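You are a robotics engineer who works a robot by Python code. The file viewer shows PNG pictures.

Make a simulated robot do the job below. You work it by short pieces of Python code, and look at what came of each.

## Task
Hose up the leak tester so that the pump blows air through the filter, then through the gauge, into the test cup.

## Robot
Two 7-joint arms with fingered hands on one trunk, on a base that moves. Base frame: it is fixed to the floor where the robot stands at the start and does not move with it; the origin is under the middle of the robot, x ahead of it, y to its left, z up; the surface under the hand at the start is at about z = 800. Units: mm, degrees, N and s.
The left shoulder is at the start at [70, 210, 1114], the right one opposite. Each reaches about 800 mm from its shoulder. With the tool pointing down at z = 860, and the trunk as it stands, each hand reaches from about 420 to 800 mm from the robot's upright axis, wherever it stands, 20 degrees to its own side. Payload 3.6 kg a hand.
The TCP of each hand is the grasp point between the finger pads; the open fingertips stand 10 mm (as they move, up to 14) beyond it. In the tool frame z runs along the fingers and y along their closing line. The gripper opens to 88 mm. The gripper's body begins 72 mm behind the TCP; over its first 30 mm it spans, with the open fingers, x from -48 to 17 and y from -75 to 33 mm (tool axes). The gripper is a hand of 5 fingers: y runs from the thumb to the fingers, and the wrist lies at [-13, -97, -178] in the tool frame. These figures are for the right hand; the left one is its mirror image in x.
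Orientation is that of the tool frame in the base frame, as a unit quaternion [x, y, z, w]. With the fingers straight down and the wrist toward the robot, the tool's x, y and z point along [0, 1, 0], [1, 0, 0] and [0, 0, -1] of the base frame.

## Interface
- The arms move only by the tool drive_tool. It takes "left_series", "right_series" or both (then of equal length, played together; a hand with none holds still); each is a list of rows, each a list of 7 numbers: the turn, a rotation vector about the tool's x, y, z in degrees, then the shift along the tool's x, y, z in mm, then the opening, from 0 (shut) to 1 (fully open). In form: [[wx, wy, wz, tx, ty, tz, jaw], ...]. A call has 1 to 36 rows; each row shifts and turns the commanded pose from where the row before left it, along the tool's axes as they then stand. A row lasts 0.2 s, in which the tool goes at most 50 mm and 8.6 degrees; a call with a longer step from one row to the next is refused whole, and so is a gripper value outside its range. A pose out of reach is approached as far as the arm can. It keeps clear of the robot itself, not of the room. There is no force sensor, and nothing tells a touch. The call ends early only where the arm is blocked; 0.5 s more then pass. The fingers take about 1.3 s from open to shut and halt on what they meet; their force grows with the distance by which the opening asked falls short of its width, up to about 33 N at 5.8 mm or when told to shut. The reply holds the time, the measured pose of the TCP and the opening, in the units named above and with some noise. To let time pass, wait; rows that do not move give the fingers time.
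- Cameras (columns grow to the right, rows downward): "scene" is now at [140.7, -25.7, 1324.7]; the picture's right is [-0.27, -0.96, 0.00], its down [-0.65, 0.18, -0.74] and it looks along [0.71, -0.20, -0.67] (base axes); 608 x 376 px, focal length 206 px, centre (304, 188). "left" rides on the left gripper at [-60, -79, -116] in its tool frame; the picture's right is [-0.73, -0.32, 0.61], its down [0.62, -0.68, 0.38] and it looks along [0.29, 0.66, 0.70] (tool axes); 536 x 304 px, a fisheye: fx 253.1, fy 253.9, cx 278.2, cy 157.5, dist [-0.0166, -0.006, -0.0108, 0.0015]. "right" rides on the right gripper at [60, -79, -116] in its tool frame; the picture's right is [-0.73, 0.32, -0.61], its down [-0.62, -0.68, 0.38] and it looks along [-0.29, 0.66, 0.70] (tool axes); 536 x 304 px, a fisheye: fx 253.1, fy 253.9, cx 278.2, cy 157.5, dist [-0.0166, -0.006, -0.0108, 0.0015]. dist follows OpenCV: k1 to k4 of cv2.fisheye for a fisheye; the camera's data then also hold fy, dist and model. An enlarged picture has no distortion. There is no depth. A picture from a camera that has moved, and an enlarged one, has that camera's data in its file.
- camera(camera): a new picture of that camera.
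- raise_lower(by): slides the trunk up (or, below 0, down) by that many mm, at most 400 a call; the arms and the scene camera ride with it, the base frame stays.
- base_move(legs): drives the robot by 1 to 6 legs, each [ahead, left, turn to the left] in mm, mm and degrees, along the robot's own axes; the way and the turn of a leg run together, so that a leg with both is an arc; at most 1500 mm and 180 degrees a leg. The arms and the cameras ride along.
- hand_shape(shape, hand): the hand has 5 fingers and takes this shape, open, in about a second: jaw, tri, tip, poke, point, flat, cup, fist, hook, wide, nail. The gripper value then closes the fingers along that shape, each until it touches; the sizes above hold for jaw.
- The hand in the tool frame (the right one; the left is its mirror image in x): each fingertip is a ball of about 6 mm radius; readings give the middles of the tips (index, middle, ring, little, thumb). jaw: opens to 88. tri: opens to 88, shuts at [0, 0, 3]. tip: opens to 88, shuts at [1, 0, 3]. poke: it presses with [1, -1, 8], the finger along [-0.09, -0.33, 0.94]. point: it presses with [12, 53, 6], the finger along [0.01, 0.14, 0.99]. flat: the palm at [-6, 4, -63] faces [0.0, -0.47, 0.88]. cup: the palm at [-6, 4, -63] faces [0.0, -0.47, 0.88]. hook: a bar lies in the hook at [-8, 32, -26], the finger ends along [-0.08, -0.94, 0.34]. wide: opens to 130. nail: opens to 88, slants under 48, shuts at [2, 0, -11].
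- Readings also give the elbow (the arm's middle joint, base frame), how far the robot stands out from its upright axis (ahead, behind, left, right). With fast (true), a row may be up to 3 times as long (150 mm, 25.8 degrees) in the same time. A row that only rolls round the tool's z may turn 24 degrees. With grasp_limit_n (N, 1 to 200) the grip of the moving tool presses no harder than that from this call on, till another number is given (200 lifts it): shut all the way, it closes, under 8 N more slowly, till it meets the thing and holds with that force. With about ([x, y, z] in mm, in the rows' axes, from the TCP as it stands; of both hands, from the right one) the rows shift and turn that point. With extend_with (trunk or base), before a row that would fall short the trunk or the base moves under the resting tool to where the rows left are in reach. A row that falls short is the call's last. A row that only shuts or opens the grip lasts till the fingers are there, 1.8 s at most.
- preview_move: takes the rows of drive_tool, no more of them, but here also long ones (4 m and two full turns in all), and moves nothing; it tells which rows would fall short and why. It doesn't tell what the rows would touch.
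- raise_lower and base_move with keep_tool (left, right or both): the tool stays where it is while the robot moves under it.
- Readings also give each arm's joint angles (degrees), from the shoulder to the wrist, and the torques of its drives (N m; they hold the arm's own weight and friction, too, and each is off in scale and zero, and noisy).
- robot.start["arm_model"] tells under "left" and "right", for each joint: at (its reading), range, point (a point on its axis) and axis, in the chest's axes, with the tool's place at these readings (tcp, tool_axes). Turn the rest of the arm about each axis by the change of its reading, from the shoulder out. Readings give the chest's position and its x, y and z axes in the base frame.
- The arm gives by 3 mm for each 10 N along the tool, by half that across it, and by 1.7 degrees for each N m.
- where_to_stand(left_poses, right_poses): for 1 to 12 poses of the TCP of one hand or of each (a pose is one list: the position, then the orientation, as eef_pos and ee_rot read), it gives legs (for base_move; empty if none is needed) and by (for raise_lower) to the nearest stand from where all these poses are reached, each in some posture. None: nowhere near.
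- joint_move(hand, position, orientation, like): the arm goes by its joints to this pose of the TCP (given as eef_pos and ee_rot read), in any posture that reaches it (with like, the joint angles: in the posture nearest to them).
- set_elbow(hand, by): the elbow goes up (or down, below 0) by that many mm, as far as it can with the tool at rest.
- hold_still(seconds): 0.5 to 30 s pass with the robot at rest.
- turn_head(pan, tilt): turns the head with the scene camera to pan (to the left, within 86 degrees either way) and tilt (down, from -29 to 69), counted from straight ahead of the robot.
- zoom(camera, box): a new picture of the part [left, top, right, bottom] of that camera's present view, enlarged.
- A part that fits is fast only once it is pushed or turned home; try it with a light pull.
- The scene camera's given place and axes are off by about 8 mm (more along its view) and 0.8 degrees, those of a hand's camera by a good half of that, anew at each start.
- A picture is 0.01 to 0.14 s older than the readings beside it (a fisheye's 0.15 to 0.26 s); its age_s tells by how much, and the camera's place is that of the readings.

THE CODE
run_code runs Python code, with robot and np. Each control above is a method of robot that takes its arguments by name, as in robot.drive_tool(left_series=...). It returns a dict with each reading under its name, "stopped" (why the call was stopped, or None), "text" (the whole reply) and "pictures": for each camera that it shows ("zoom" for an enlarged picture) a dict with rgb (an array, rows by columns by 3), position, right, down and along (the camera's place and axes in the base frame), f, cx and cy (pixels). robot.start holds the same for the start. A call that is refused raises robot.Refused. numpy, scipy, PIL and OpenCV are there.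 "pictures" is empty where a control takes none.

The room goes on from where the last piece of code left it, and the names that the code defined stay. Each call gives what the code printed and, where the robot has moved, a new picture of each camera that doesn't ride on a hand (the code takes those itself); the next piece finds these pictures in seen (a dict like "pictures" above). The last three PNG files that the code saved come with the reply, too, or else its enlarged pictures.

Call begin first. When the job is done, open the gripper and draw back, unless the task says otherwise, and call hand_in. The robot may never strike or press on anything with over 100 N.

Request:
begin()

```text
The code runs in /workdir/runs/start0.
time_s: 0.0
left_eef_pos: [506.1, 135.8, 1210.7]
left_ee_rot: [0.707, 0.707, -0.001, -0.001]
left_opening: 87.7
left_shape: jaw
left_fingertips: [[-5.8, 49.3, 3.0], [8.8, 49.6, 3.1], [23.0, 49.2, -0.6], [36.2, 47.8, -15.6], [0.0, -50.1, 1.2]]
left_joint angles: [141.7, 37.4, -107.0, 97.1, 100.7, -80.9, 57.1]
left_joint torques: [10.58, -2.26, 6.09, -2.65, -0.19, 0.4, -0.19]
left_elbow: [240.9, 373.4, 1313.4]
right_eef_pos: [459.5, -333.6, 1205.7]
right_ee_rot: [0.707, 0.707, 0.0, -0.001]
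right_opening: 87.7
right_shape: jaw
right_fingertips: [[4.9, 48.2, 2.7], [-9.7, 49.8, 2.6], [-23.7, 50.1, -0.1], [-36.4, 47.4, -15.1], [-0.1, -49.8, 0.6]]
right_joint angles: [-2.2, 124.0, 29.3, 103.0, 113.0, -70.8, 28.7]
right_joint torques: [8.29, 5.98, 3.74, -3.66, -0.17, 0.31, 0.06]
right_elbow: [102.6, -457.8, 1296.1]
trunk travel left (down, up): [-650.0, 290.0]
robot x, y, heading: [1.0, -3.6, -0.1]
stands out: [571.0, 267.0, 446.0, 535.0]
chest position: [3.9, -1.1, 1114.2]
chest axes: [[1.0, 0.0, -0.0021], [0.0, 1.0, 0.0006], [0.0021, -0.0006, 1.0]]
head pan, tilt: [-15.8, 42.1]
at 0 s; pictures: scene
```

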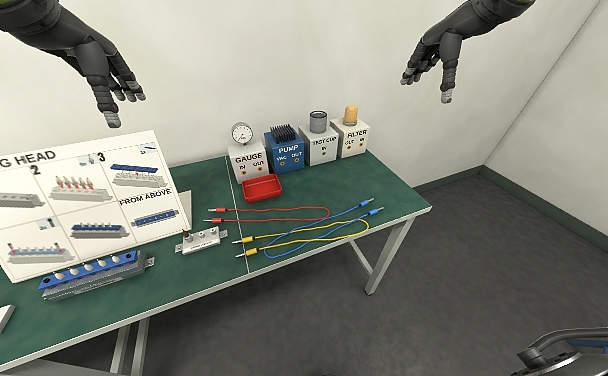

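```python
print(robot.start.keys())
print(robot.start['arm_model'])
r=robot.zoom(camera='scene',box=[215,95,385,200])
r2=robot.zoom(camera='scene',box=[190,170,400,290])
for k,v in r['pictures']['zoom'].items():
    if k!='rgb': print(k,v)
print(r['pictures']['zoom']['rgb'].shape)
for k,v in robot.start['pictures']['scene'].items():
    if k!='rgb': print(k,v)
```

```text
dict_keys(['stopped', 'text', 'time_s', 'left_eef_pos', 'left_ee_rot', 'left_opening', 'left_shape', 'left_fingertips', 'left_joint angles', 'left_joint torques', 'left_elbow', 'right_eef_pos', 'right_ee_rot', 'right_opening', 'right_shape', 'right_fingertips', 'right_joint angles', 'right_joint torques', 'right_elbow', 'trunk travel left (down, up)', 'robot x, y, heading', 'stands out', 'chest position', 'chest axes', 'head pan, tilt', 'pictures', 'arm_model'])
{'left': {'at': [141.74, 37.41, -106.96, 97.07, 100.69, -80.87, 57.07], 'range': [[-66.0, 170.0], [-23.0, 147.0], [-147.0, 147.0], [2.0, 144.0], [-164.0, 164.0], [-81.0, 81.0], [-172.0, 172.0]], 'point': [[67.6, 143.0, 0.2], [67.6, 211.0, 0.2], [112.8, 266.9, 57.6], [235.2, 375.4, 199.8], [300.3, 313.0, 237.3], [404.0, 148.9, 276.6], [437.2, 148.9, 232.8]], 'axis': [[0.0, -1.0, 0.0006], [-0.7865, 0.0004, 0.6176], [-0.4905, -0.608, -0.6243], [0.6428, 0.2313, -0.7303], [-0.5235, 0.8286, -0.1984], [-0.6687, -0.5439, -0.5069], [-0.6043, 0.0005, 0.7967]], 'slides': [False, False, False, False, False, False, False], 'tcp': [501.4, 136.2, 99.1], 'tool_axes': [[0.0001, 1.0, -0.0006], [1.0, -0.0001, 0.0032], [0.0032, -0.0006, -1.0]]}, 'right': {'at': [-2.24, 124.01, 29.34, 103.04, 112.99, -70.77, 28.75], 'range': [[-66.0, 170.0], [-23.0, 147.0], [-147.0, 147.0], [2.0, 144.0], [-164.0, 164.0], [-81.0, 81.0], [-172.0, 172.0]], 'point': [[67.6, -141.7, 0.4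], [67.6, -209.6, 0.4], [69.5, -285.9, 51.9], [99.8, -455.8, 182.9], [186.2, -435.2, 223.4], [356.2, -345.2, 270.5], [389.4, -345.2, 226.6]], 'axis': [[0.0, -1.0, 0.0006], [-0.9993, 0.0, 0.0369], [0.0206, -0.8286, 0.5595], [-0.463, 0.4881, 0.7399], [0.8586, 0.4542, 0.2377], [0.3834, -0.8767, 0.2904], [0.604, 0.0002, -0.797]], 'slides': [False, False, False, False, False, False, False], 'tcp': [453.6, -332.6, 92.9], 'tool_axes': [[-0.0002, 1.0, 0.0001], [1.0, 0.0002, 0.0028], [0.0028, 0.0001, -1.0]]}}
position [ 140.7  -25.7 1324.7]
right [-0.2727 -0.9621  0.    ]
down [-0.6469  0.1834 -0.7402]
along [ 0.7122 -0.2019 -0.6723]
f 737.8
cx 318.3
cy 332.8
age_s 0.047
(376, 608, 3)
position [ 140.7  -25.7 1324.7]
right [-0.2727 -0.9621  0.    ]
down [-0.6469  0.1834 -0.7402]
along [ 0.7122 -0.2019 -0.6723]
f 206.3
cx 304.0
cy 188.0
age_s 0.047
at 0 s; pictures: 002_zoom.png, 003_zoom.png
```

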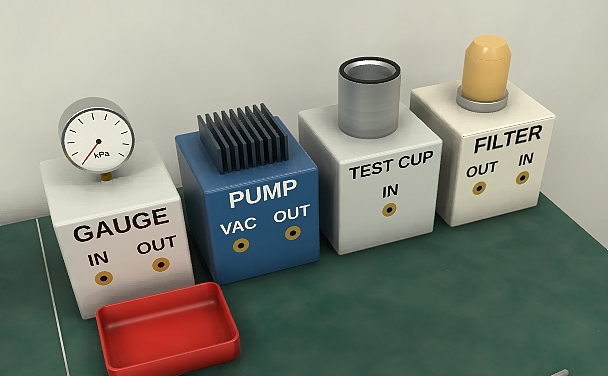

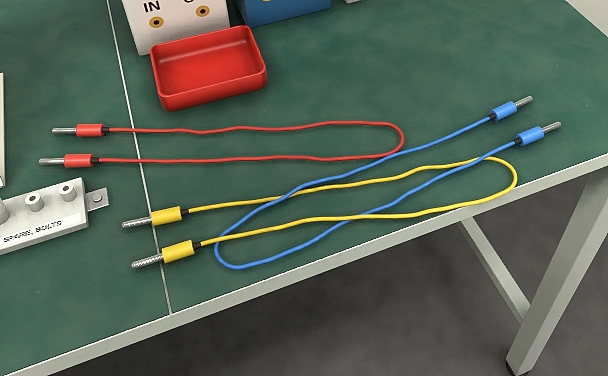

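```python
import numpy as np, cv2
from PIL import Image
from scipy.spatial.transform import Rotation as R
np.set_printoptions(precision=1,suppress=True,linewidth=160)
def ray(p,u,v):
    if p.get('model') and 'fish' in str(p.get('model')):
        K=np.array([[p['f'],0,p['cx']],[0,p['fy'],p['cy']],[0,0,1.]])
        xy=cv2.fisheye.undistortPoints(np.array([[[u,v]]],float),K,np.array(p['dist'],float))[0,0]
    else:
        xy=((u-p['cx'])/p['f'],(v-p['cy'])/p['f'])
    d=np.array(p['right'])*xy[0]+np.array(p['down'])*xy[1]+np.array(p['along'])
    return np.array(p['position'],float),d/np.linalg.norm(d)
def onz(p,u,v,z):
    o,d=ray(p,u,v); return o+d*(z-o[2])/d[2]
def proj(p,X):
    X=np.array(X,float)-np.array(p['position'])
    c=np.array([X@p['right'],X@p['down'],X@p['along']])
    if p.get('model') and 'fish' in str(p.get('model')):
        K=np.array([[p['f'],0,p['cx']],[0,p['fy'],p['cy']],[0,0,1.]])
        return cv2.fisheye.projectPoints(c.reshape(1,1,3),np.zeros(3),np.zeros(3),K,np.array(p['dist'],float))[0][0,0]
    return np.array([p['cx']+p['f']*c[0]/c[2],p['cy']+p['f']*c[1]/c[2]])
def tri(rays):
    A=np.zeros((3,3));b=np.zeros(3)
    for o,d in rays:
        M=np.eye(3)-np.outer(d,d);A+=M;b+=M@o
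    X=np.linalg.solve(A,b)
    return X,[float(np.linalg.norm(np.cross(X-o,d))) for o,d in rays]
z1=r['pictures']['zoom'];z2=r2['pictures']['zoom']
for n,(u,v) in dict(gaugeBL=(82,318),pumpBL=(214,284),pumpBR=(320,265),cupBL=(339,256),cupBR=(433,234),filBL=(453,226),filBR=(537,207),tray=(170,330)).items(): print(n,onz(z1,u,v,800))
for n,(u,v) in dict(r1tip=(53,131),r1=(89,130),r1b=(103,130),r2tip=(39,162),r2=(78,161),y1tip=(123,224),y1=(166,215),y2tip=(132,265),y2=(177,252),b1tip=(532,98),b1=(504,110),b2tip=(560,124),b2=(530,135),rloop=(403,137),yloop=(516,175),bloop=(217,255),edge1=(170,315),edge2=(608,152)).items(): print(n,onz(z2,u,v,806))
a=robot.camera(camera='left');b=robot.camera(camera='right')
print({k:v for k,v in a['pictures']['left'].items() if k!='rgb'})
Image.fromarray(a['pictures']['left']['rgb']).save('l.png');Image.fromarray(b['pictures']['right']['rgb']).save('r.png')
```

```text
gaugeBL [789.2  56.2 800. ]
pumpBL [808.7 -91.4 800. ]
pumpBR [ 810.2 -217.6  800. ]
cupBL [ 821.1 -244.3  800. ]
cupBR [ 833.2 -369.9  800. ]
filBL [ 842.6 -400.9  800. ]
filBR [ 853.3 -523.8  800. ]
tray [743.8 -32.9 800. ]
r1tip [670.7 156.5 806. ]
r1 [661.  116.5 806. ]
r1b [656.6 101.  806. ]
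r2tip [627.1 168.7 806. ]
r2 [616.9 127.5 806. ]
y1tip [521.  82. 806.]
y1 [519.9  39.7 806. ]
y2tip [472.5  74.9 806. ]
y2 [474.7  32.8 806. ]
b1tip [ 567.8 -402.9  806. ]
b1 [ 558.9 -360.4  806. ]
b2tip [ 520.7 -412.5  806. ]
b2 [ 515.1 -370.1  806. ]
rloop [ 552.  -228.9  806. ]
yloop [ 468.4 -326.5  806. ]
bloop [461.1  -3.8 806. ]
edge1 [413.7  44.3 806. ]
edge2 [ 469. -441.  806.]
{'position': array([ 427.6,   75.9, 1328.3]), 'right': array([-0.3, -0.7, -0.6]), 'down': array([-0.7,  0.6, -0.4]), 'along': array([ 0.7,  0.3, -0.7]), 'f': 253.1, 'cx': 278.2, 'cy': 157.5, 'fy': 253.9, 'dist': array([-0., -0., -0.,  0.]), 'model': 'fisheye', 'age_s': 0.205}
at 0 s; pictures: l.png, r.png
```

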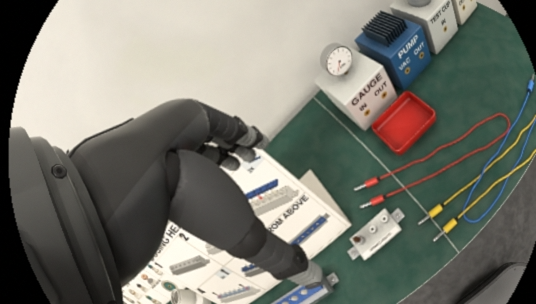

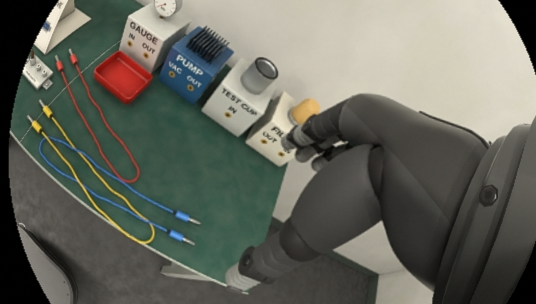

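```python
np.set_printoptions(precision=2,suppress=True,linewidth=160)
def Z(cam,box): return robot.zoom(camera=cam,box=[int(round(x)) for x in box])['pictures']['zoom']
def save(p,n): Image.fromarray(p['rgb']).save(n)
zr1=Z('right',[110,0,330,170]); zr2=Z('right',[10,30,230,260]); zl1=Z('left',[320,40,500,250])
for z in (zr1,zr2,zl1): print(z['rgb'].shape,{k:v for k,v in z.items() if k!='rgb'})
```

```text
(536, 536, 3) {'position': array([ 381. , -274.7, 1321. ]), 'right': array([ 0.32, -0.73,  0.6 ]), 'down': array([-0.68, -0.62, -0.38]), 'along': array([ 0.66, -0.29, -0.7 ]), 'f': 436.4, 'cx': 429.8, 'cy': 455.7, 'age_s': 0.217}
(536, 536, 3) {'position': array([ 381. , -274.7, 1321. ]), 'right': array([ 0.32, -0.73,  0.6 ]), 'down': array([-0.68, -0.62, -0.38]), 'along': array([ 0.66, -0.29, -0.7 ]), 'f': 125.0, 'cx': 267.8, 'cy': 267.8, 'age_s': 0.217}
(536, 536, 3) {'position': array([ 427.6,   75.9, 1328.3]), 'right': array([-0.32, -0.73, -0.61]), 'down': array([-0.68,  0.62, -0.38]), 'along': array([ 0.66,  0.29, -0.7 ]), 'f': 399.5, 'cx': -57.5, 'cy': 308.2, 'age_s': 0.205}
at 0 s; pictures: 006_zoom.png, 007_zoom.png, 008_zoom.png
```

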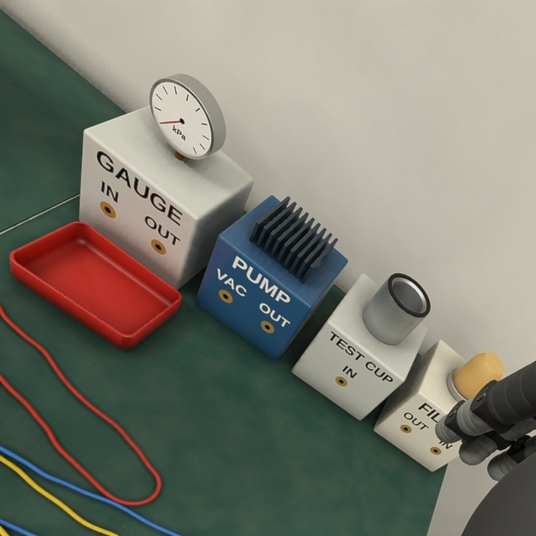

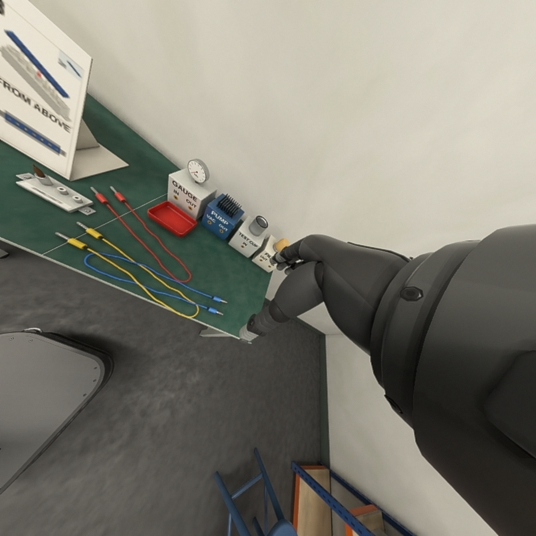

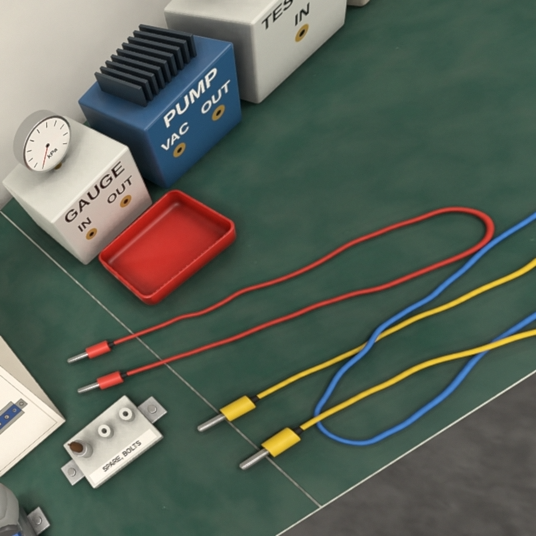

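```python
def T(*obs):
    X,e=tri([ray(p,u,v) for p,u,v in obs]); return X,np.round(e,1)
print('gIN',T((z1,104,278),(zr1,108,210),(zl1,91,234)))
print('gOUT',T((z1,161,265),(zr1,158,247),(zl1,125,201)))
print('pVAC',T((z1,240,245),(zr1,225,296),(zl1,179,150)))
print('pOUT',T((z1,292,233),(zr1,267,326),(zl1,219,112)))
print('cIN',T((z1,389,210),(zr1,342,381),(zl1,302,33)))
print('fOUT',T((z1,479,188),(zr1,405,428)))
print('fIN',T((z1,523,177),(zr1,435,451)))
print('pumpBL',T((z1,214,284),(zr1,196,303),(zl1,163,186)))
print('pumpBR',T((z1,320,265),(zr1,276,360),(zl1,241,117)))
print('pumpTR',T((z1,318,176),(zr1,309,306),(zl1,234,42)))
print('dial',T((z1,98,142),(zr1,182,121),(zl1,47,146)))
print('r1tip',T((z2,53,131),(zl1,68,361)),'r2tip',T((z2,39,162),(zl1,79,391)))
print('y1tip',T((z2,123,224),(zl1,199,429)),'y2tip',T((z2,132,265),(zl1,242,466)))
print('y1',T((z2,166,215),(zl1,238,408)),'y2',T((z2,177,252),(zl1,281,442)))
o=robot.turn_head(pan=-15,tilt=69); print(o['text'])
```

```text
gIN (array([787.78,  25.13, 854.65]), array([5. , 4.4, 7.6]))
gOUT (array([793.42, -34.35, 855.47]), array([5.3, 4.8, 8.3]))
pVAC (array([ 800.63, -121.35,  858.36]), array([4.5, 4.7, 7.6]))
pOUT (array([ 805.37, -180.81,  860.41]), array([5.1, 4.4, 7.6]))
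cIN (array([ 819.14, -298.84,  859.62]), array([4.8, 4.7, 6.9]))
fOUT (array([ 805.83, -404.99,  877.33]), array([2.4, 2.4]))
fIN (array([ 805.85, -460.2 ,  882.48]), array([2., 2.]))
pumpBL (array([806.26, -90.41, 807.61]), array([ 4.5,  6.7, 10.8]))
pumpBR (array([ 814.25, -213.83,  807.36]), array([ 9. ,  5.9, 11. ]))
pumpTR (array([ 808.75, -210.77,  930.26]), array([9.3, 4.6, 9.8]))
dial (array([842.37,   2.48, 978.23]), array([4.2, 3.3, 6.9]))
r1tip (array([700.01, 163.87, 778.26]), array([2.6, 2.6])) r2tip (array([652.91, 175.41, 779.69]), array([3.3, 3.3]))
y1tip (array([537.13,  84.26, 785.13]), array([2.2, 2.2])) y2tip (array([487.54,  76.17, 784.44]), array([3.2, 3.2]))
y1 (array([534.85,  39.49, 787.35]), array([2.9, 2.9])) y2 (array([489.7 ,  32.27, 784.86]), array([3.1, 3.1]))
time_s: 1.3
left_eef_pos: [506.2, 135.8, 1210.8]
left_ee_rot: [0.707, 0.707, 0.0, -0.001]
left_opening: 87.7
left_shape: jaw
left_fingertips: [[-5.8, 49.3, 3.0], [8.8, 49.6, 3.1], [23.0, 49.2, -0.6], [36.2, 47.8, -15.6], [0.0, -50.1, 1.2]]
left_joint angles: [141.7, 37.4, -106.9, 96.9, 100.7, -81.0, 57.0]
left_joint torques: [10.78, -2.22, 6.54, -2.71, -0.21, 0.42, -0.12]
left_elbow: [241.3, 373.6, 1317.1]
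right_eef_pos: [459.6, -333.4, 1206.1]
right_ee_rot: [0.707, 0.707, 0.0, -0.001]
right_opening: 87.7
right_shape: jaw
right_fingertips: [[4.9, 48.2, 2.7], [-9.7, 49.8, 2.6], [-23.7, 50.1, -0.1], [-36.4, 47.4, -15.1], [-0.1, -49.8, 0.6]]
right_joint angles: [-2.3, 124.1, 29.4, 102.9, 113.1, -70.8, 28.7]
right_joint torques: [8.29, 5.94, 4.08, -3.69, -0.16, 0.34, 0.04]
right_elbow: [100.9, -457.1, 1296.1]
trunk travel left (down, up): [-650.0, 290.0]
robot x, y, heading: [1.0, -3.6, -0.1]
stands out: [571.0, 267.0, 446.0, 534.0]
chest position: [3.9, -1.1, 1114.2]
chest axes: [[1.0, 0.0, -0.0021], [0.0, 1.0, 0.0006], [0.0021, -0.0006, 1.0]]
head pan, tilt: [-15.0, 68.7]
at 1 s; pictures: scene
```

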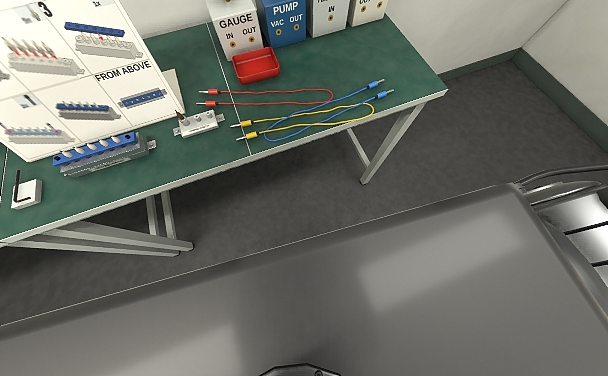

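```python
s=seen['scene']; print({k:v for k,v in s.items() if k!='rgb'})
print('leg FR foot',onz(s,363,183,0),'left foot',onz(s,190,249,0), onz(s,176,254,0))
print('bench corner',onz(s,447,90,800),'edge',onz(s,249,157,800),onz(s,0,239,800))
s0=robot.start['pictures']['scene']
print('leg', onz(s0,369,294,0), T((s,363,183),(s0,369,294)))
for z in (150,250,350): print(z,[onz(zr2,u,v,z) for u,v in [(0,333),(40,331),(104,360),(100,385),(0,490)]])
AM=robot.start['arm_model']
def fk(side,q):
    m=AM[side]; Rm=np.eye(3); t=np.zeros(3); pts=[]
    for i in range(7):
        a=np.array(m['axis'][i]);a=a/np.linalg.norm(a);p=np.array(m['point'][i])
        pts.append(Rm@p+t)
        Ri=R.from_rotvec(a*np.radians(q[i]-m['at'][i])).as_matrix()
        t=Rm@(p-Ri@p)+t; Rm=Rm@Ri
    return Rm@np.array(m['tcp'])+t, Rm@np.array(m['tool_axes']).T, pts
for sd in ('left','right'):
    p,Rm,pts=fk(sd,AM[sd]['at']); print(p,[np.linalg.norm(pts[3]-pts[1]),np.linalg.norm(pts[5]-pts[3]),np.linalg.norm(p-pts[5])])
a=robot.camera(camera='right')['pictures']['right']
zb=Z('right',[0,150,200,304])
```

```text
{'position': array([ 110.5,  -16.4, 1289.1]), 'right': array([-0.26, -0.97, -0.  ]), 'down': array([-0.9 ,  0.24, -0.36]), 'along': array([ 0.35, -0.09, -0.93]), 'f': 206.3, 'cx': 304.0, 'cy': 188.0, 'age_s': 0.029}
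leg FR foot [ 524.37 -540.95    0.  ] left foot [391.18 618.01  -0.  ] [383.67 700.54   0.  ]
bench corner [ 494.11 -580.98  800.  ] edge [418.83  54.5  800.  ] [354.24 648.64 800.  ]
leg [ 510.56 -542.68    0.  ] (array([ 431.56, -427.71,  286.29]), array([3.3, 3.3]))
150 [array([170.77, 230.22, 150.  ]), array([217.13, 149.98, 150.  ]), array([ 202.27, -138.58,  150.  ]), array([ 119.71, -209.13,  150.  ]), array([-165.29, -203.55,  150.  ])]
250 [array([188.72, 187.1 , 250.  ]), array([231.12, 113.72, 250.  ]), array([ 217.53, -150.21,  250.  ]), array([ 142.03, -214.73,  250.  ]), array([-118.63, -209.62,  250.  ])]
350 [array([206.67, 143.98, 350.  ]), array([245.12,  77.45, 350.  ]), array([ 232.79, -161.83,  350.  ]), array([ 164.34, -220.33,  350.  ]), array([ -71.98, -215.7 ,  350.  ])]
[501.4 136.2  99.1] [np.float64(308.1513913646992), np.float64(292.73525581999854), np.float64(202.86522619709865)]
[ 453.6 -332.6   92.9] [np.float64(308.1517970092013), np.float64(292.65522377022415), np.float64(202.94649541196813)]
at 1 s; pictures: 012_zoom.png
```

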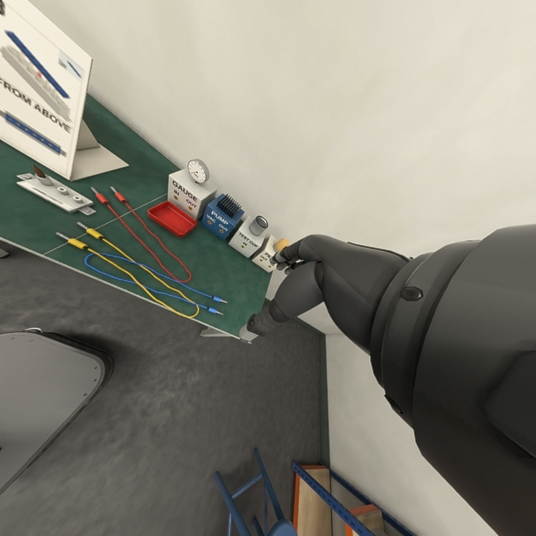

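```python
from scipy.optimize import least_squares
def toolR(side,yaw,tilt=0,roll=0):
    # plug direction d at yaw (deg, base), hand leaning back by tilt, rolled about plug axis by roll
    d=np.array([np.cos(np.radians(yaw)),np.sin(np.radians(yaw)),0]);up=np.array([0,0,1.]);t=np.radians(tilt)
    x=d*np.cos(t)+up*np.sin(t); z=d*np.sin(t)-up*np.cos(t)
    if side=='left': x=-x
    M=np.c_[x,np.cross(z,x),z]
    return R.from_rotvec(d*np.radians(roll)).as_matrix()@M
def ik(side,P,M,base=(0,0,0),cz=1114,n=6,seed=0,q0=None):
    Rb=R.from_euler('z',base[2],degrees=True).as_matrix()
    Pc=Rb.T@(np.array(P,float)-np.array([base[0]+3,base[1],cz]));Mc=Rb.T@M
    rg=np.array(AM[side]['range']);mid=rg.mean(1);hw=(rg[:,1]-rg[:,0])/2
    rs=np.random.RandomState(seed);out=[]
    def f(q):
        p,Rm,_=fk(side,q)
        return np.r_[p-Pc,R.from_matrix(Rm@Mc.T).as_rotvec()*200,1.0*((q-mid)/hw)**4]
    for i in range(n):
        qi=np.clip(q0,rg[:,0]+1,rg[:,1]-1) if (q0 is not None and i==0) else mid+hw*rs.uniform(-.7,.7,7)
        s=least_squares(f,qi,bounds=(rg[:,0],rg[:,1]),max_nfev=40)
        e=np.linalg.norm(s.fun[:6]);mg=np.min(hw-np.abs(s.x-mid))
        out.append((round(e,1),round(mg),np.round(s.x),np.round(fk(side,s.x)[2][3])))
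    out.sort(key=lambda o:(o[0]>1,o[0] if o[0]>1 else -o[1]))
    return out
import time;t0=time.time()
for base in [(170,100,0)]:
  for nm,P,M in [('red',(661,116,808),toolR('right',76,15)),('yel',(475,33,808),toolR('right',90,15)),('gIN',(770,25,856),toolR('right',5,15)),('cIN',(800,-299,856),toolR('right',5,15))]:
    print(base,nm,ik('right',P,M,base,n=3)[0])
print(time.time()-t0)
```

```text
(170, 100, 0) red (np.float64(0.0), 12, array([  92.,   17., -118.,  110.,   39.,  -69.,  131.]), array([ 368., -277.,   -3.]))
(170, 100, 0) yel (np.float64(27.1), 0, array([  92.,   29., -133.,  144.,   18.,  -78.,  139.]), array([ 346., -341.,  -11.]))
(170, 100, 0) gIN (np.float64(0.0), 4, array([ 108.,   -5., -141.,   70.,   98.,  -77.,  158.]), array([ 364., -162.,   71.]))
(170, 100, 0) cIN (np.float64(0.0), 6, array([ 56., -17.,  48.,  75., -66., -71.,  51.]), array([ 327., -143., -152.]))
1.5867280960083008
at 1 s; pictures: none, as the robot has not moved
```

```python
t0=time.time()
for cz in (1114,1230,1330):
 for base in [(170,170,0),(170,0,0)]:
  for nm,P,M in [('red',(661,116,808),toolR('right',76,15)),('yel',(475,33,808),toolR('right',90,15)),('gIN',(770,25,856),toolR('right',5,15)),('gINroll',(770,25,856),toolR('right',5,20,25)),('cIN',(800,-299,856),toolR('right',5,15))]:
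    o=ik('right',P,M,base,cz,n=4)[0]
    print(cz,base,nm,float(o[0]),o[1],o[2],o[3])
print(time.time()-t0)
print(toolR('right',0,0,25))
```

```text
1114 (170, 170, 0) red 0.0 13 [  89.   32. -116.  117.   33.  -68.  124.] [ 341. -351.  -19.]
1114 (170, 170, 0) yel 42.0 0 [-16.  29. -14. 144.  20. -81.  38.] [  20. -352. -269.]
1114 (170, 170, 0) gIN 0.0 6 [ 110.    6. -141.   80.   90.  -75.  159.] [ 364. -222.   82.]
1114 (170, 170, 0) gINroll 0.0 13 [ 102.   29. -120.   89.   79.  -68.  159.] [ 345. -336.   43.]
1114 (170, 170, 0) cIN 0.1 12 [ 57.  -6.  49.  68. -60. -69.  48.] [ 337. -198. -149.]
1114 (170, 0, 0) red 0.0 13 [  93.   -2. -118.   94.   48.  -68.  133.] [ 374. -174.    2.]
1114 (170, 0, 0) yel 0.0 1 [-29. -18. -40. 138. -32. -80.  18.] [ -51.  -96. -260.]
1114 (170, 0, 0) gIN 1.9 0 [ 102.  -23. -145.   47.  109.  -81.  151.] [342. -74.  34.]
1114 (170, 0, 0) gINroll 0.0 13 [ 102.   -0. -123.   70.  -88.   68.  -14.] [ 371. -184.   47.]
1114 (170, 0, 0) cIN 0.0 7 [ 105.   29. -134.   78.   73.  -74.  144.] [ 342. -340.   52.]
1230 (170, 170, 0) red 0.0 15 [ 55.  32. -95. 102.  14. -66. 110.] [ 290. -349. -160.]
1230 (170, 170, 0) yel 0.0 10 [-22.  43. -32. 134.  -2. -57.  60.] [   5. -407. -228.]
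1230 (170, 170, 0) gIN 0.0 6 [  89.    6. -134.   67.   75.  -75.  161.] [ 375. -222.  -24.]
1230 (170, 170, 0) gINroll 0.1 14 [  79.   28. -108.   79. -119.   67.  -21.] [ 344. -329.  -63.]
1230 (170, 170, 0) cIN 0.0 17 [ 70.  43. -95.  54.  45. -64. 121.] [ 294. -400.  -86.]
1230 (170, 0, 0) red 0.0 11 [  64.    0. -107.   79.   24.  -70.  121.] [ 340. -184. -142.]
1230 (170, 0, 0) yel 0.0 16 [-23.   1. -40. 122. -25. -65.  41.] [ -30. -195. -291.]
1230 (170, 0, 0) gIN 6.3 0 [  77.  -23. -134.   28.   84.  -81.  150.] [330. -70. -80.]
1230 (170, 0, 0) gINroll 0.1 9 [  76.    1. -106.   58. -115.   72.  -17.] [ 364. -184.  -80.]
1230 (170, 0, 0) cIN 0.0 9 [  83.   28. -121.   66.   59.  -72.  145.] [ 347. -330.  -47.]
1330 (170, 170, 0) red 0.0 29 [ 13.  15. -45.  83.  -8. -52.  72.] [ 158. -267. -288.]
1330 (170, 170, 0) yel 0.0 31 [-23.  33. -32. 113.  -7. -40.  56.] [ -12. -365. -254.]
1330 (170, 170, 0) gIN 0.0 7 [  67.    3. -118.   44.   56.  -74.  153.] [ 345. -201. -134.]
1330 (170, 170, 0) gINroll 0.0 25 [  68.   20. -110.   62. -123.   56.  -23.] [ 339. -290. -122.]
1330 (170, 170, 0) cIN 2.7 9 [ 52.  17.  -5.  11. -27. -45.  99.] [ 319. -296. -156.]
1330 (170, 0, 0) red 0.0 18 [ 35.  -5. -79.  56.  -5. -57. 101.] [ 248. -154. -243.]
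1330 (170, 0, 0) yel 0.0 28 [-12.  11. -49. 102. -27. -53.  64.] [  22. -247. -302.]
1330 (170, 0, 0) gIN 31.9 0 [ 56. -23. -90.  14.  30. -74. 145.] [ 292.  -63. -151.]
1330 (170, 0, 0) gINroll 0.1 13 [  59.  -10.  -95.   31. -131.   63.  -28.] [ 322. -130. -154.]
1330 (170, 0, 0) cIN 0.0 14 [ 60.  20. -96.  41.  39. -67. 136.] [ 325. -286. -150.]
26.820306062698364
[[ 1.    0.    0.  ]
 [ 0.   -0.91  0.42]
 [ 0.   -0.42 -0.91]]
at 1 s; pictures: none, as the robot has not moved
```

```python
ST={}
def upd(o):
    ST.update({k:v for k,v in o.items() if k not in('pictures','text')})
    if o.get('stopped'): print('STOPPED',o['stopped'])
    return o
def pose(side): return np.array(ST[side+'_eef_pos'],float),R.from_quat(ST[side+'_ee_rot']).as_matrix()
def show(side):
    print(side,'t',ST['time_s'],'pos',ST[side+'_eef_pos'],'rot',ST[side+'_ee_rot'],'open',ST[side+'_opening'],'q',ST[side+'_joint angles'],'elb',ST[side+'_elbow'])
upd(robot.raise_lower(by=170))
o=upd(robot.base_move(legs=[[160,130,0]]))
o=upd(robot.turn_head(pan=-22,tilt=48));print(o['text'])
```

```text
time_s: 7.7
left_eef_pos: [663.0, 264.9, 1380.6]
left_ee_rot: [0.707, 0.707, 0.0, -0.001]
left_opening: 87.7
left_shape: jaw
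left_fingertips: [[-5.8, 49.3, 3.0], [8.8, 49.6, 3.1], [23.0, 49.2, -0.6], [36.2, 47.8, -15.6], [0.0, -50.1, 1.2]]
left_joint angles: [141.8, 37.4, -107.0, 97.1, 100.8, -80.9, 57.0]
left_joint torques: [10.69, -1.91, 6.04, -3.08, -0.25, 0.43, -0.16]
left_elbow: [395.0, 502.5, 1482.1]
right_eef_pos: [616.0, -203.1, 1374.8]
right_ee_rot: [0.707, 0.707, 0.0, -0.001]
right_opening: 87.7
right_shape: jaw
right_fingertips: [[4.9, 48.2, 2.7], [-9.7, 49.8, 2.6], [-23.7, 50.1, -0.1], [-36.4, 47.4, -15.1], [-0.1, -49.8, 0.6]]
right_joint angles: [-2.3, 124.1, 29.4, 102.9, 113.1, -70.8, 28.7]
right_joint torques: [7.73, 5.95, 3.99, -3.75, -0.17, 0.4, 0.03]
right_elbow: [262.0, -326.7, 1470.2]
trunk travel left (down, up): [-820.0, 120.0]
robot x, y, heading: [158.5, 135.6, 0.2]
stands out: [571.0, 267.0, 446.0, 534.0]
chest position: [158.3, 130.0, 1285.0]
chest axes: [[1.0, -0.0001, -0.002], [0.0001, 1.0, 0.0006], [0.002, -0.0006, 1.0]]
head pan, tilt: [-21.9, 48.0]
at 8 s; pictures: scene
```

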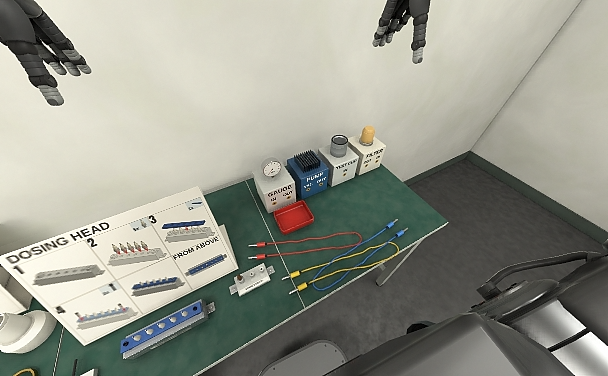

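```python
from scipy.spatial.transform import Slerp
JAW={'left':1.0,'right':1.0}
def rows_between(P0,M0,wps,jaw,step=35,astep=7):
    rows=[];P=np.array(P0,float);M=M0
    for (P1,M1) in wps:
        P1=np.array(P1,float) if P1 is not None else P; M1=M if M1 is None else M1
        rv=R.from_matrix(M.T@M1).as_rotvec(degrees=True)
        n=max(1,int(np.ceil(max(np.linalg.norm(P1-P)/step,np.linalg.norm(rv)/astep))))
        dP=(P1-P)/n;dR=R.from_rotvec(rv/n,degrees=True).as_matrix()
        for i in range(n):
            rows.append([float(x) for x in np.r_[rv/n,M.T@dP,jaw]]);M=M@dR
        P=P1
    return rows
def drive(side,rows,**kw):
    o=None
    for i in range(0,len(rows),36):
        o=upd(robot.drive_tool(**{side+'_series':rows[i:i+36]},**kw))
        if o.get('stopped'): print(o['text'][:400]);break
    return o
def goto(side,P=None,M=None,jaw=None,step=35,astep=7,via=(),quiet=False,**kw):
    if jaw is not None: JAW[side]=jaw
    P0,M0=pose(side)
    o=drive(side,rows_between(P0,M0,list(via)+[(P,M)],JAW[side],step,astep),**kw)
    P1,M1=pose(side)
    if not quiet: print(side,'at',P1,'err',(P1-P) if P is not None else None,'ang',np.round(R.from_matrix(M1@M.T).as_rotvec(degrees=True),2) if M is not None else None,'q',ST[side+'_joint angles'],'open',ST[side+'_opening'])
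    return o
def prev(side,P,M,via=()):
    P0,M0=pose(side)
    o=robot.preview_move(**{side+'_series':rows_between(P0,M0,list(via)+[(P,M)],JAW[side],50,8)});print(o['text'])
prev('right',[600,-60,1050],toolR('right',80,0))
```

```text
every row is in reach
right fingertips at the last pose, as now bent (base frame): [[647.0, -63.0, 1049.0], [646.0, -77.0, 1048.0], [644.0, -91.0, 1051.0], [639.0, -103.0, 1067.0], [549.0, -51.0, 1050.0]]
at 8 s; pictures: scene
```

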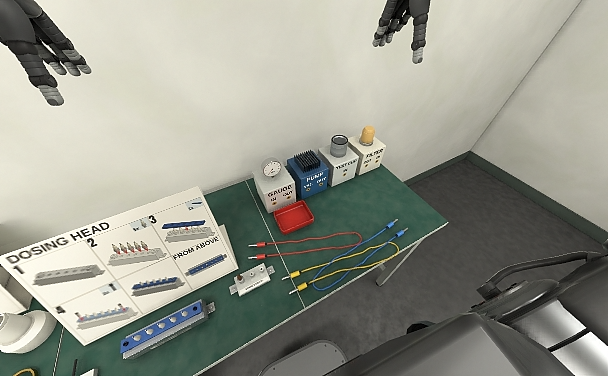

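```python
def C(cam): return robot.camera(camera=cam)['pictures'][cam]
goto('right',[600,-60,1020],toolR('right',80,0))
a=C('right');save(a,'r.png')
```

```text
right at [ 597.1  -60.3 1019.1] err [-2.9 -0.3 -0.9] ang [0.09 0.07 0.18] q [-57.1, 140.4, 31.2, 134.4, 39.4, -59.2, 121.3] open 87.6
at 11 s; pictures: scene, r.png
```

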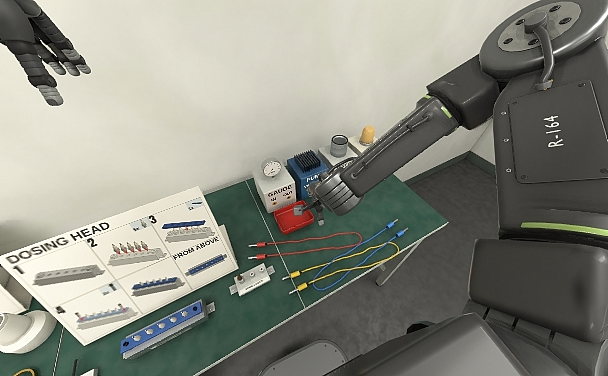

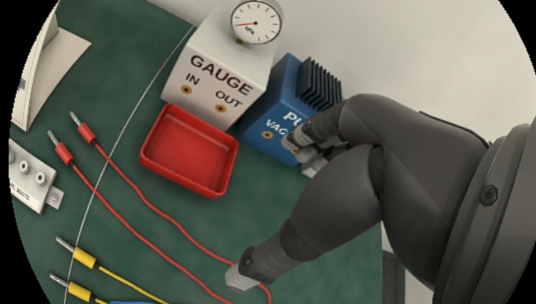

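```python
def ZP(cam,pic,X,half):
    u,v=proj(pic,X); W,H=(608,376) if cam=='scene' else (536,304)
    u=np.clip(u,half,W-half);v=np.clip(v,half,H-half)
    return Z(cam,[u-half,v-half,u+half,v+half])
za=Z('right',[170,60,250,140]);zb=Z('right',[40,100,120,180]);zc=Z('right',[40,225,120,303])
for z in (za,zb,zc): print(z['rgb'].shape,z['f'],z['cx'],z['cy'],z['along'])
```

```text
(536, 536, 3) 1434.4 696.6 630.4 [ 0.6 -0.4 -0.7]
(536, 536, 3) 684.7 1036.2 345.3 [ 0.6 -0.4 -0.7]
(536, 536, 3) 293.9 630.0 -94.4 [ 0.6 -0.4 -0.7]
at 11 s; pictures: 022_zoom.png, 023_zoom.png, 024_zoom.png
```

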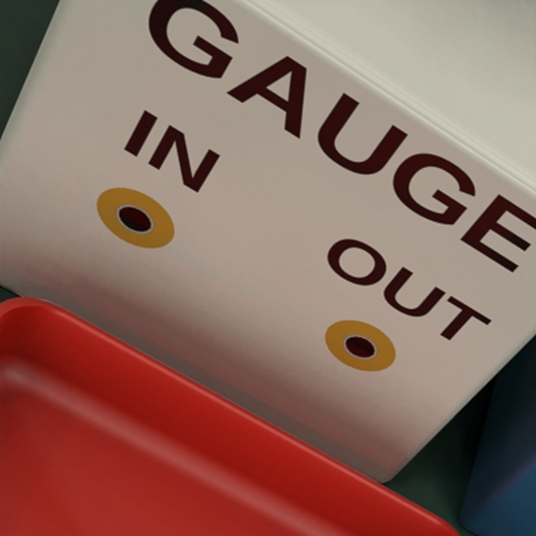

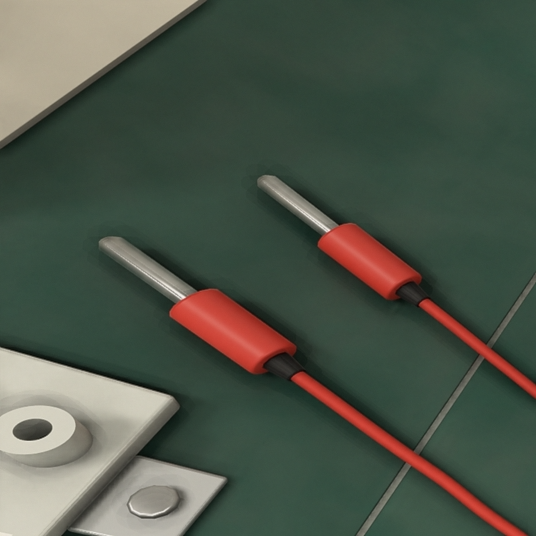

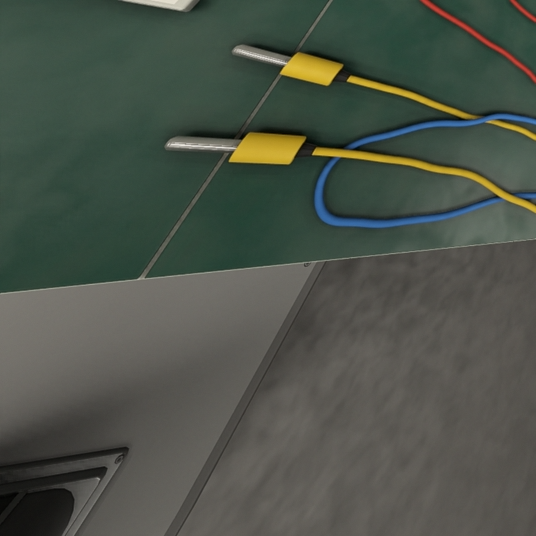

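```python
PORT0=dict(gIN=[788,25,855],gOUT=[793,-34,855],pVAC=[801,-121,856],pOUT=[806,-181,856],cIN=[819,-299,856],fOUT=[832,-420,856],fIN=[838,-480,856])
def find_ring(z,pred=None):
    im=z['rgb'];hsv=cv2.cvtColor(cv2.GaussianBlur(im,(3,3),0),cv2.COLOR_RGB2HSV)
    m=((hsv[...,0]>=12)&(hsv[...,0]<=32)&(hsv[...,1]>110)&(hsv[...,2]>50)).astype(np.uint8)
    cs,h=cv2.findContours(m,cv2.RETR_CCOMP,cv2.CHAIN_APPROX_NONE);best=None
    for i,c in enumerate(cs):
        if h[0,i,3]!=-1 or h[0,i,2]==-1 or len(c)<30: continue
        e=cv2.fitEllipse(c);(u,v),(a,b),an=e
        p=c[:,0,:].astype(float)-[u,v];t=np.radians(an)
        q=p@np.array([[np.cos(t),-np.sin(t)],[np.sin(t),np.cos(t)]])
        res=np.std((np.hypot(q[:,0]/(a/2),q[:,1]/(b/2))-1))*min(a,b)/2
        if res>0.8: continue
        d=np.hypot(u-pred[0],v-pred[1]) if pred is not None else 0
        if best is None or d<best[0]: best=(d,u,v,a,b,res)
    return best
def camonly(z): return {k:v for k,v in z.items() if k!='rgb'}
OBS=[];VIEWS=[]
def observe(cam,ports=None,half=30,tol=25):
    pic=C(cam);vi=len(VIEWS);VIEWS.append(dict(cam=cam,pic=pic,st=dict(ST)));W,H=(608,376) if cam=='scene' else (536,304);got=[]
    for n,X in PORT0.items():
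        if ports and n not in ports: continue
        c=np.array(X)-pic['position']
        if c@pic['along']/np.linalg.norm(c)<0.6: continue
        u,v=proj(pic,X)
        if not(10<u<W-10 and 8<v<H-8): continue
        z=ZP(cam,pic,X,half);b=find_ring(z,proj(z,X))
        if b and b[0]/z['f']*np.linalg.norm(c)<tol:
            OBS.append(dict(view=vi,cam=cam,name=n,z=camonly(z),uv=b[1:3],ab=b[3:5]));got.append(n)
    print('view',vi,cam,got);return pic
pic=observe('right')
o=upd(robot.joint_move(hand='right',position=[580,-60,1020],orientation=list(R.from_matrix(toolR('right',60,15)).as_quat()),like=[13,25,-45,95,-8,-52,72]));show('right')
pic=observe('right');save(pic,'r.png')
```

```text
view 0 right ['gIN', 'gOUT', 'pVAC']
right t 15.5 pos [579.4, -59.8, 1020.4] rot [0.858, 0.496, 0.113, -0.064] open 87.6 q [87.9, 61.2, -111.8, 140.6, 30.5, -81.2, 125.1] elb [397.0, -332.5, 1268.4]
view 1 right ['gIN', 'gOUT', 'pVAC', 'pOUT']
at 16 s; pictures: scene, r.png
```

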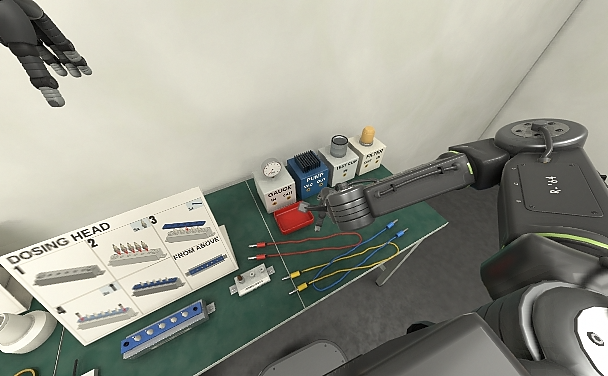

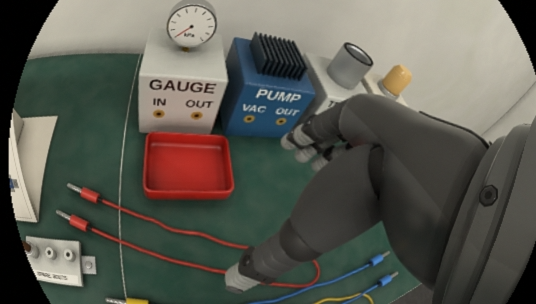

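```python
ims=[]
for P,a in [([620,-130,960],(45,15,0)),([630,-220,940],(20,20,20)),([660,-300,940],(5,25,25)),([600,-130,920],(5,30,30)),([660,-20,930],(5,25,30)),([640,-20,930],(45,5,0))]:
    goto('right',P,toolR('right',*a)); robot.hold_still(seconds=0.5)
    ims.append(observe('right')['rgb'])
def mosaic(ims,n=2,name='m.png'):
    h=max(i.shape[0] for i in ims);w=max(i.shape[1] for i in ims);rows=(len(ims)+n-1)//n
    M=np.zeros((h*rows,w*n,3),np.uint8)
    for k,i in enumerate(ims): M[(k//n)*h:(k//n)*h+i.shape[0],(k%n)*w:(k%n)*w+i.shape[1]]=i
    Image.fromarray(M).save(name)
mosaic(ims)
```

```text
right at [ 623.  -129.4  958.3] err [ 3.   0.6 -1.7] ang [ 0.38  0.35 -0.08] q [82.1, 62.4, -114.1, 125.7, 27.1, -75.4, 132.0] open 87.6
view 2 right ['gIN', 'gOUT', 'pVAC', 'pOUT', 'cIN', 'fOUT', 'fIN']
right at [ 627.1 -222.1  941. ] err [-2.9 -2.1  1. ] ang [ 0.04 -0.11 -0.21] q [79.2, 74.4, -107.7, 113.3, 48.1, -60.1, 134.9] open 87.6
view 3 right ['pVAC', 'pOUT', 'cIN']
right at [ 662.6 -298.2  940.7] err [2.6 1.8 0.7] ang [-0.1  -0.21  0.32] q [78.0, 75.5, -106.0, 99.1, 55.6, -51.9, 138.0] open 87.6
view 4 right ['pVAC', 'pOUT', 'cIN', 'fOUT', 'fIN']
right at [ 597.8 -130.9  917.7] err [-2.2 -0.9 -2.3] ang [-0.27  0.07 -0.26] q [56.4, 68.1, -91.8, 124.0, 32.3, -68.7, 173.2] open 87.6
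view 5 right ['gIN', 'gOUT', 'pVAC', 'pOUT']
right at [661.4 -20.6 934.6] err [ 1.4 -0.6  4.6] ang [0.24 0.02 0.28] q [61.4, 45.1, -86.5, 111.1, 42.8, -81.1, 169.4] open 87.6
view 6 right ['gIN', 'gOUT', 'pVAC', 'pOUT']
right at [638.1 -17.2 927.1] err [-1.9  2.8 -2.9] ang [-0.08  0.   -0.04] q [92.5, 27.6, -128.5, 111.8, 46.8, -80.5, 146.3] open 87.6
view 7 right ['gIN', 'gOUT', 'pVAC', 'pOUT', 'cIN']
at 28 s; pictures: scene, m.png
```

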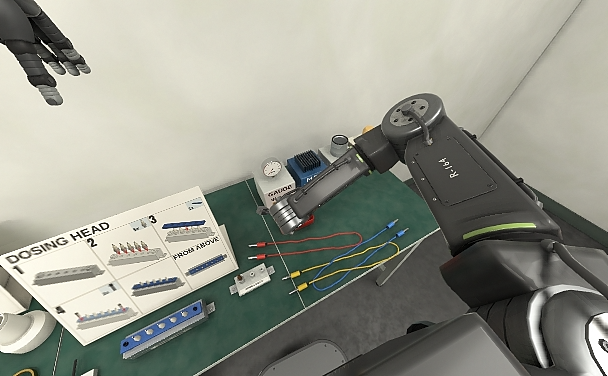

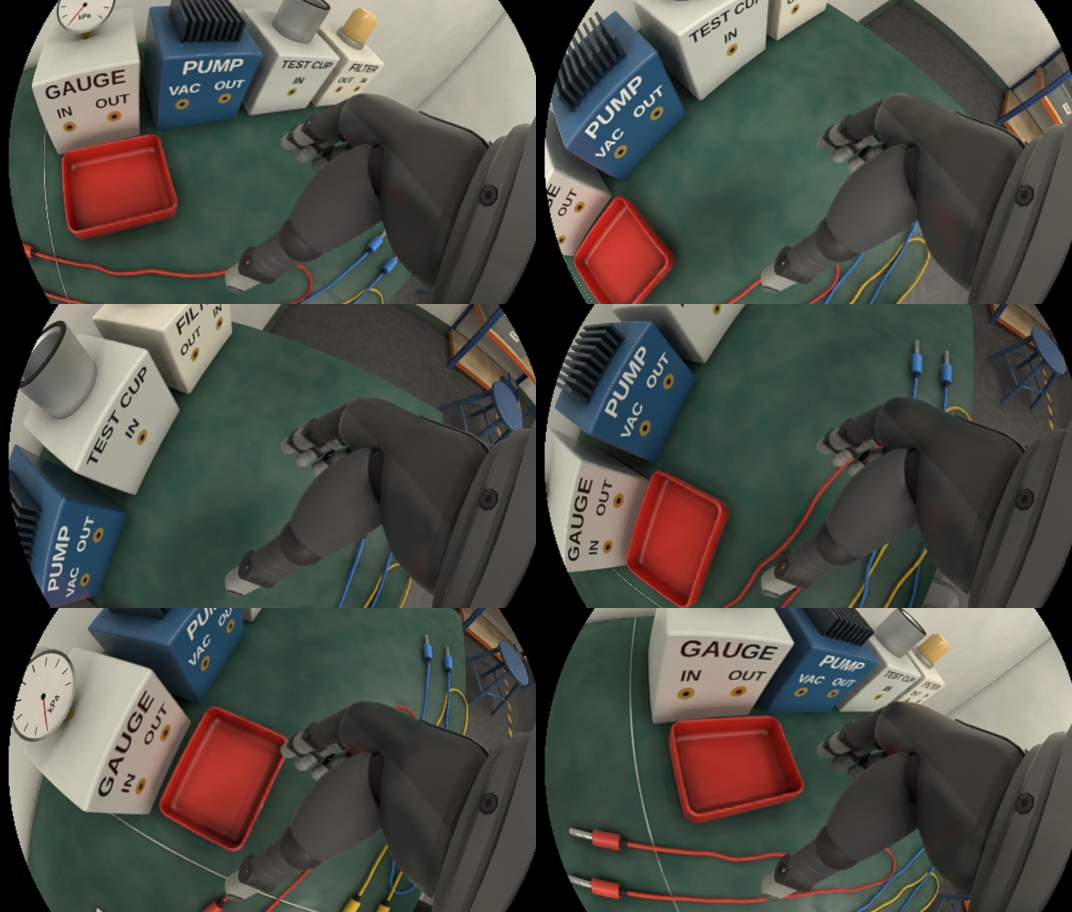

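```python
CAL={c:np.zeros(6) for c in ('left','right','scene')}
def corr(p,cal):
    A=np.c_[p['right'],p['down'],p['along']].astype(float)
    q=dict(p);q['position']=np.array(p['position'])+A@cal[:3];B=A@R.from_rotvec(cal[3:],degrees=True).as_matrix()
    q['right'],q['down'],q['along']=B.T;return q
def solveBA(obs,cams,verbose=True):
    names=sorted({o['name'] for o in obs});x0=np.r_[np.concatenate([CAL[c] for c in cams]),np.concatenate([np.array(PORT0[n],float) for n in names])]
    def unpack(x): return {c:x[6*i:6*i+6] for i,c in enumerate(cams)},{n:x[6*len(cams)+3*i:][:3] for i,n in enumerate(names)}
    def f(x):
        cal,pts=unpack(x);r=[]
        for o in obs:
            z=corr(o['z'],cal.get(o['cam'],CAL[o['cam']]));O,d=ray(z,*o['uv']);v=pts[o['name']]-O;L=np.linalg.norm(v)
            r.append((v-d*(v@d))/(0.3+L*0.001))
        for c in cams: r.append(cal[c]/np.array([5,5,5,.5,.5,.5])*0.5)
        return np.concatenate(r)
    s=least_squares(f,x0,loss='soft_l1');cal,pts=unpack(s.x)
    if verbose:
        cov=np.linalg.inv(s.jac.T@s.jac);sd=np.sqrt(np.diag(cov));csd,psd=unpack(sd)
        for c in cams: print(c,cal[c],'sd',csd[c])
        for n in names: print(n,pts[n],psd[n])
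        rr=np.linalg.norm(s.fun[:3*len(obs)].reshape(-1,3),axis=1)
        for v in sorted({o['view'] for o in obs}): print(v,[(o['name'],round(float(e),1)) for o,e in zip(obs,rr) if o['view']==v])
    return cal,pts
cal,pts=solveBA(OBS,['right'])
```

```text
right [ 4.86  2.5   0.23 -0.07 -0.26  0.14] sd [2.22 1.8  1.54 0.25 0.28 0.17]
cIN [ 818.36 -299.92  852.48] [1.3  0.81 1.81]
fIN [ 837.44 -479.84  851.31] [2.21 2.75 3.04]
fOUT [ 831.13 -419.31  851.67] [1.81 1.66 2.55]
gIN [785.3   25.54 852.96] [1.89 0.61 2.17]
gOUT [791.26 -34.39 852.86] [1.78 0.51 2.02]
pOUT [ 805.76 -181.66  853.39] [1.43 0.58 1.78]
pVAC [ 799.33 -121.89  853.8 ] [1.52 0.52 1.8 ]
0 [('gIN', 1.4), ('gOUT', 1.3), ('pVAC', 1.6)]
1 [('gIN', 1.6), ('gOUT', 1.6), ('pVAC', 1.5), ('pOUT', 1.5)]
2 [('gIN', 0.5), ('gOUT', 0.5), ('pVAC', 0.8), ('pOUT', 0.7), ('cIN', 0.6), ('fOUT', 0.0), ('fIN', 0.1)]
3 [('pVAC', 1.5), ('pOUT', 1.7), ('cIN', 2.1)]
4 [('pVAC', 0.5), ('pOUT', 0.3), ('cIN', 0.6), ('fOUT', 0.0), ('fIN', 0.1)]
5 [('gIN', 1.2), ('gOUT', 1.1), ('pVAC', 1.1), ('pOUT', 1.1)]
6 [('gIN', 0.5), ('gOUT', 0.4), ('pVAC', 0.3), ('pOUT', 0.2)]
7 [('gIN', 0.6), ('gOUT', 0.5), ('pVAC', 0.9), ('pOUT', 0.6), ('cIN', 0.7)]
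at 28 s; pictures: none, as the robot has not moved
```

```python
CAL['right']=cal['right'];PORT0.update({k:v.copy() for k,v in pts.items()})
goto('right',[600,20,930],toolR('right',80,10))
def grip(side,j,**kw):
    JAW[side]=j;return upd(robot.drive_tool(**{side+'_series':[[0,0,0,0,0,0,float(j)]]},**kw))
ims=[]
for sh in ('jaw','tri','tip'):
    upd(robot.hand_shape(shape=sh,hand='right'))
    for j in (0.45,0.15):
        grip('right',j);robot.hold_still(seconds=0.5);print(sh,j,ST['right_opening'],ST['right_fingertips'])
    ims.append(Z('right',[190,70,400,280])['rgb'])
    sp=C('scene');ims.append(ZP('scene',sp,pose('right')[0]+[0,0,30],35)['rgb'])
mosaic(ims)
```

```text
right at [598.7  19.1 931. ] err [-1.3 -0.9  1. ] ang [-0.15  0.   -0.1 ] q [91.8, 36.6, -131.2, 124.4, 22.9, -65.6, 129.4] open 87.6
jaw 0.45 38.6 [[5.8, 25.2, 4.0], [-9.5, 25.2, 3.6], [-22.5, 27.3, -1.0], [-35.0, 27.5, -9.6], [0.2, -26.2, 2.4]]
jaw 0.15 12.5 [[5.1, 11.0, 2.5], [-9.5, 13.0, 2.9], [-23.2, 12.3, -0.4], [-36.4, 15.2, -9.5], [-0.1, -13.3, 3.1]]
tri 0.45 38.9 [[6.6, 26.0, 2.8], [-7.0, 25.8, 2.4], [-21.3, -5.6, -46.4], [-30.9, -7.1, -51.6], [-0.3, -25.8, 3.1]]
tri 0.15 12.4 [[6.9, 12.1, 2.1], [-7.1, 11.7, 4.8], [-21.3, -5.6, -46.4], [-30.6, -7.2, -51.6], [-0.5, -13.5, 2.3]]
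tip 0.45 38.9 [[0.4, 26.2, 2.6], [-6.7, -3.6, -40.0], [-21.0, -5.9, -46.9], [-30.6, -7.2, -51.6], [1.0, -26.8, 2.7]]
tip 0.15 11.4 [[1.7, 10.9, 3.1], [-6.7, -3.6, -40.0], [-21.0, -5.9, -46.9], [-31.2, -7.2, -52.3], [0.0, -12.6, 2.1]]
at 45 s; pictures: scene, m.png
```

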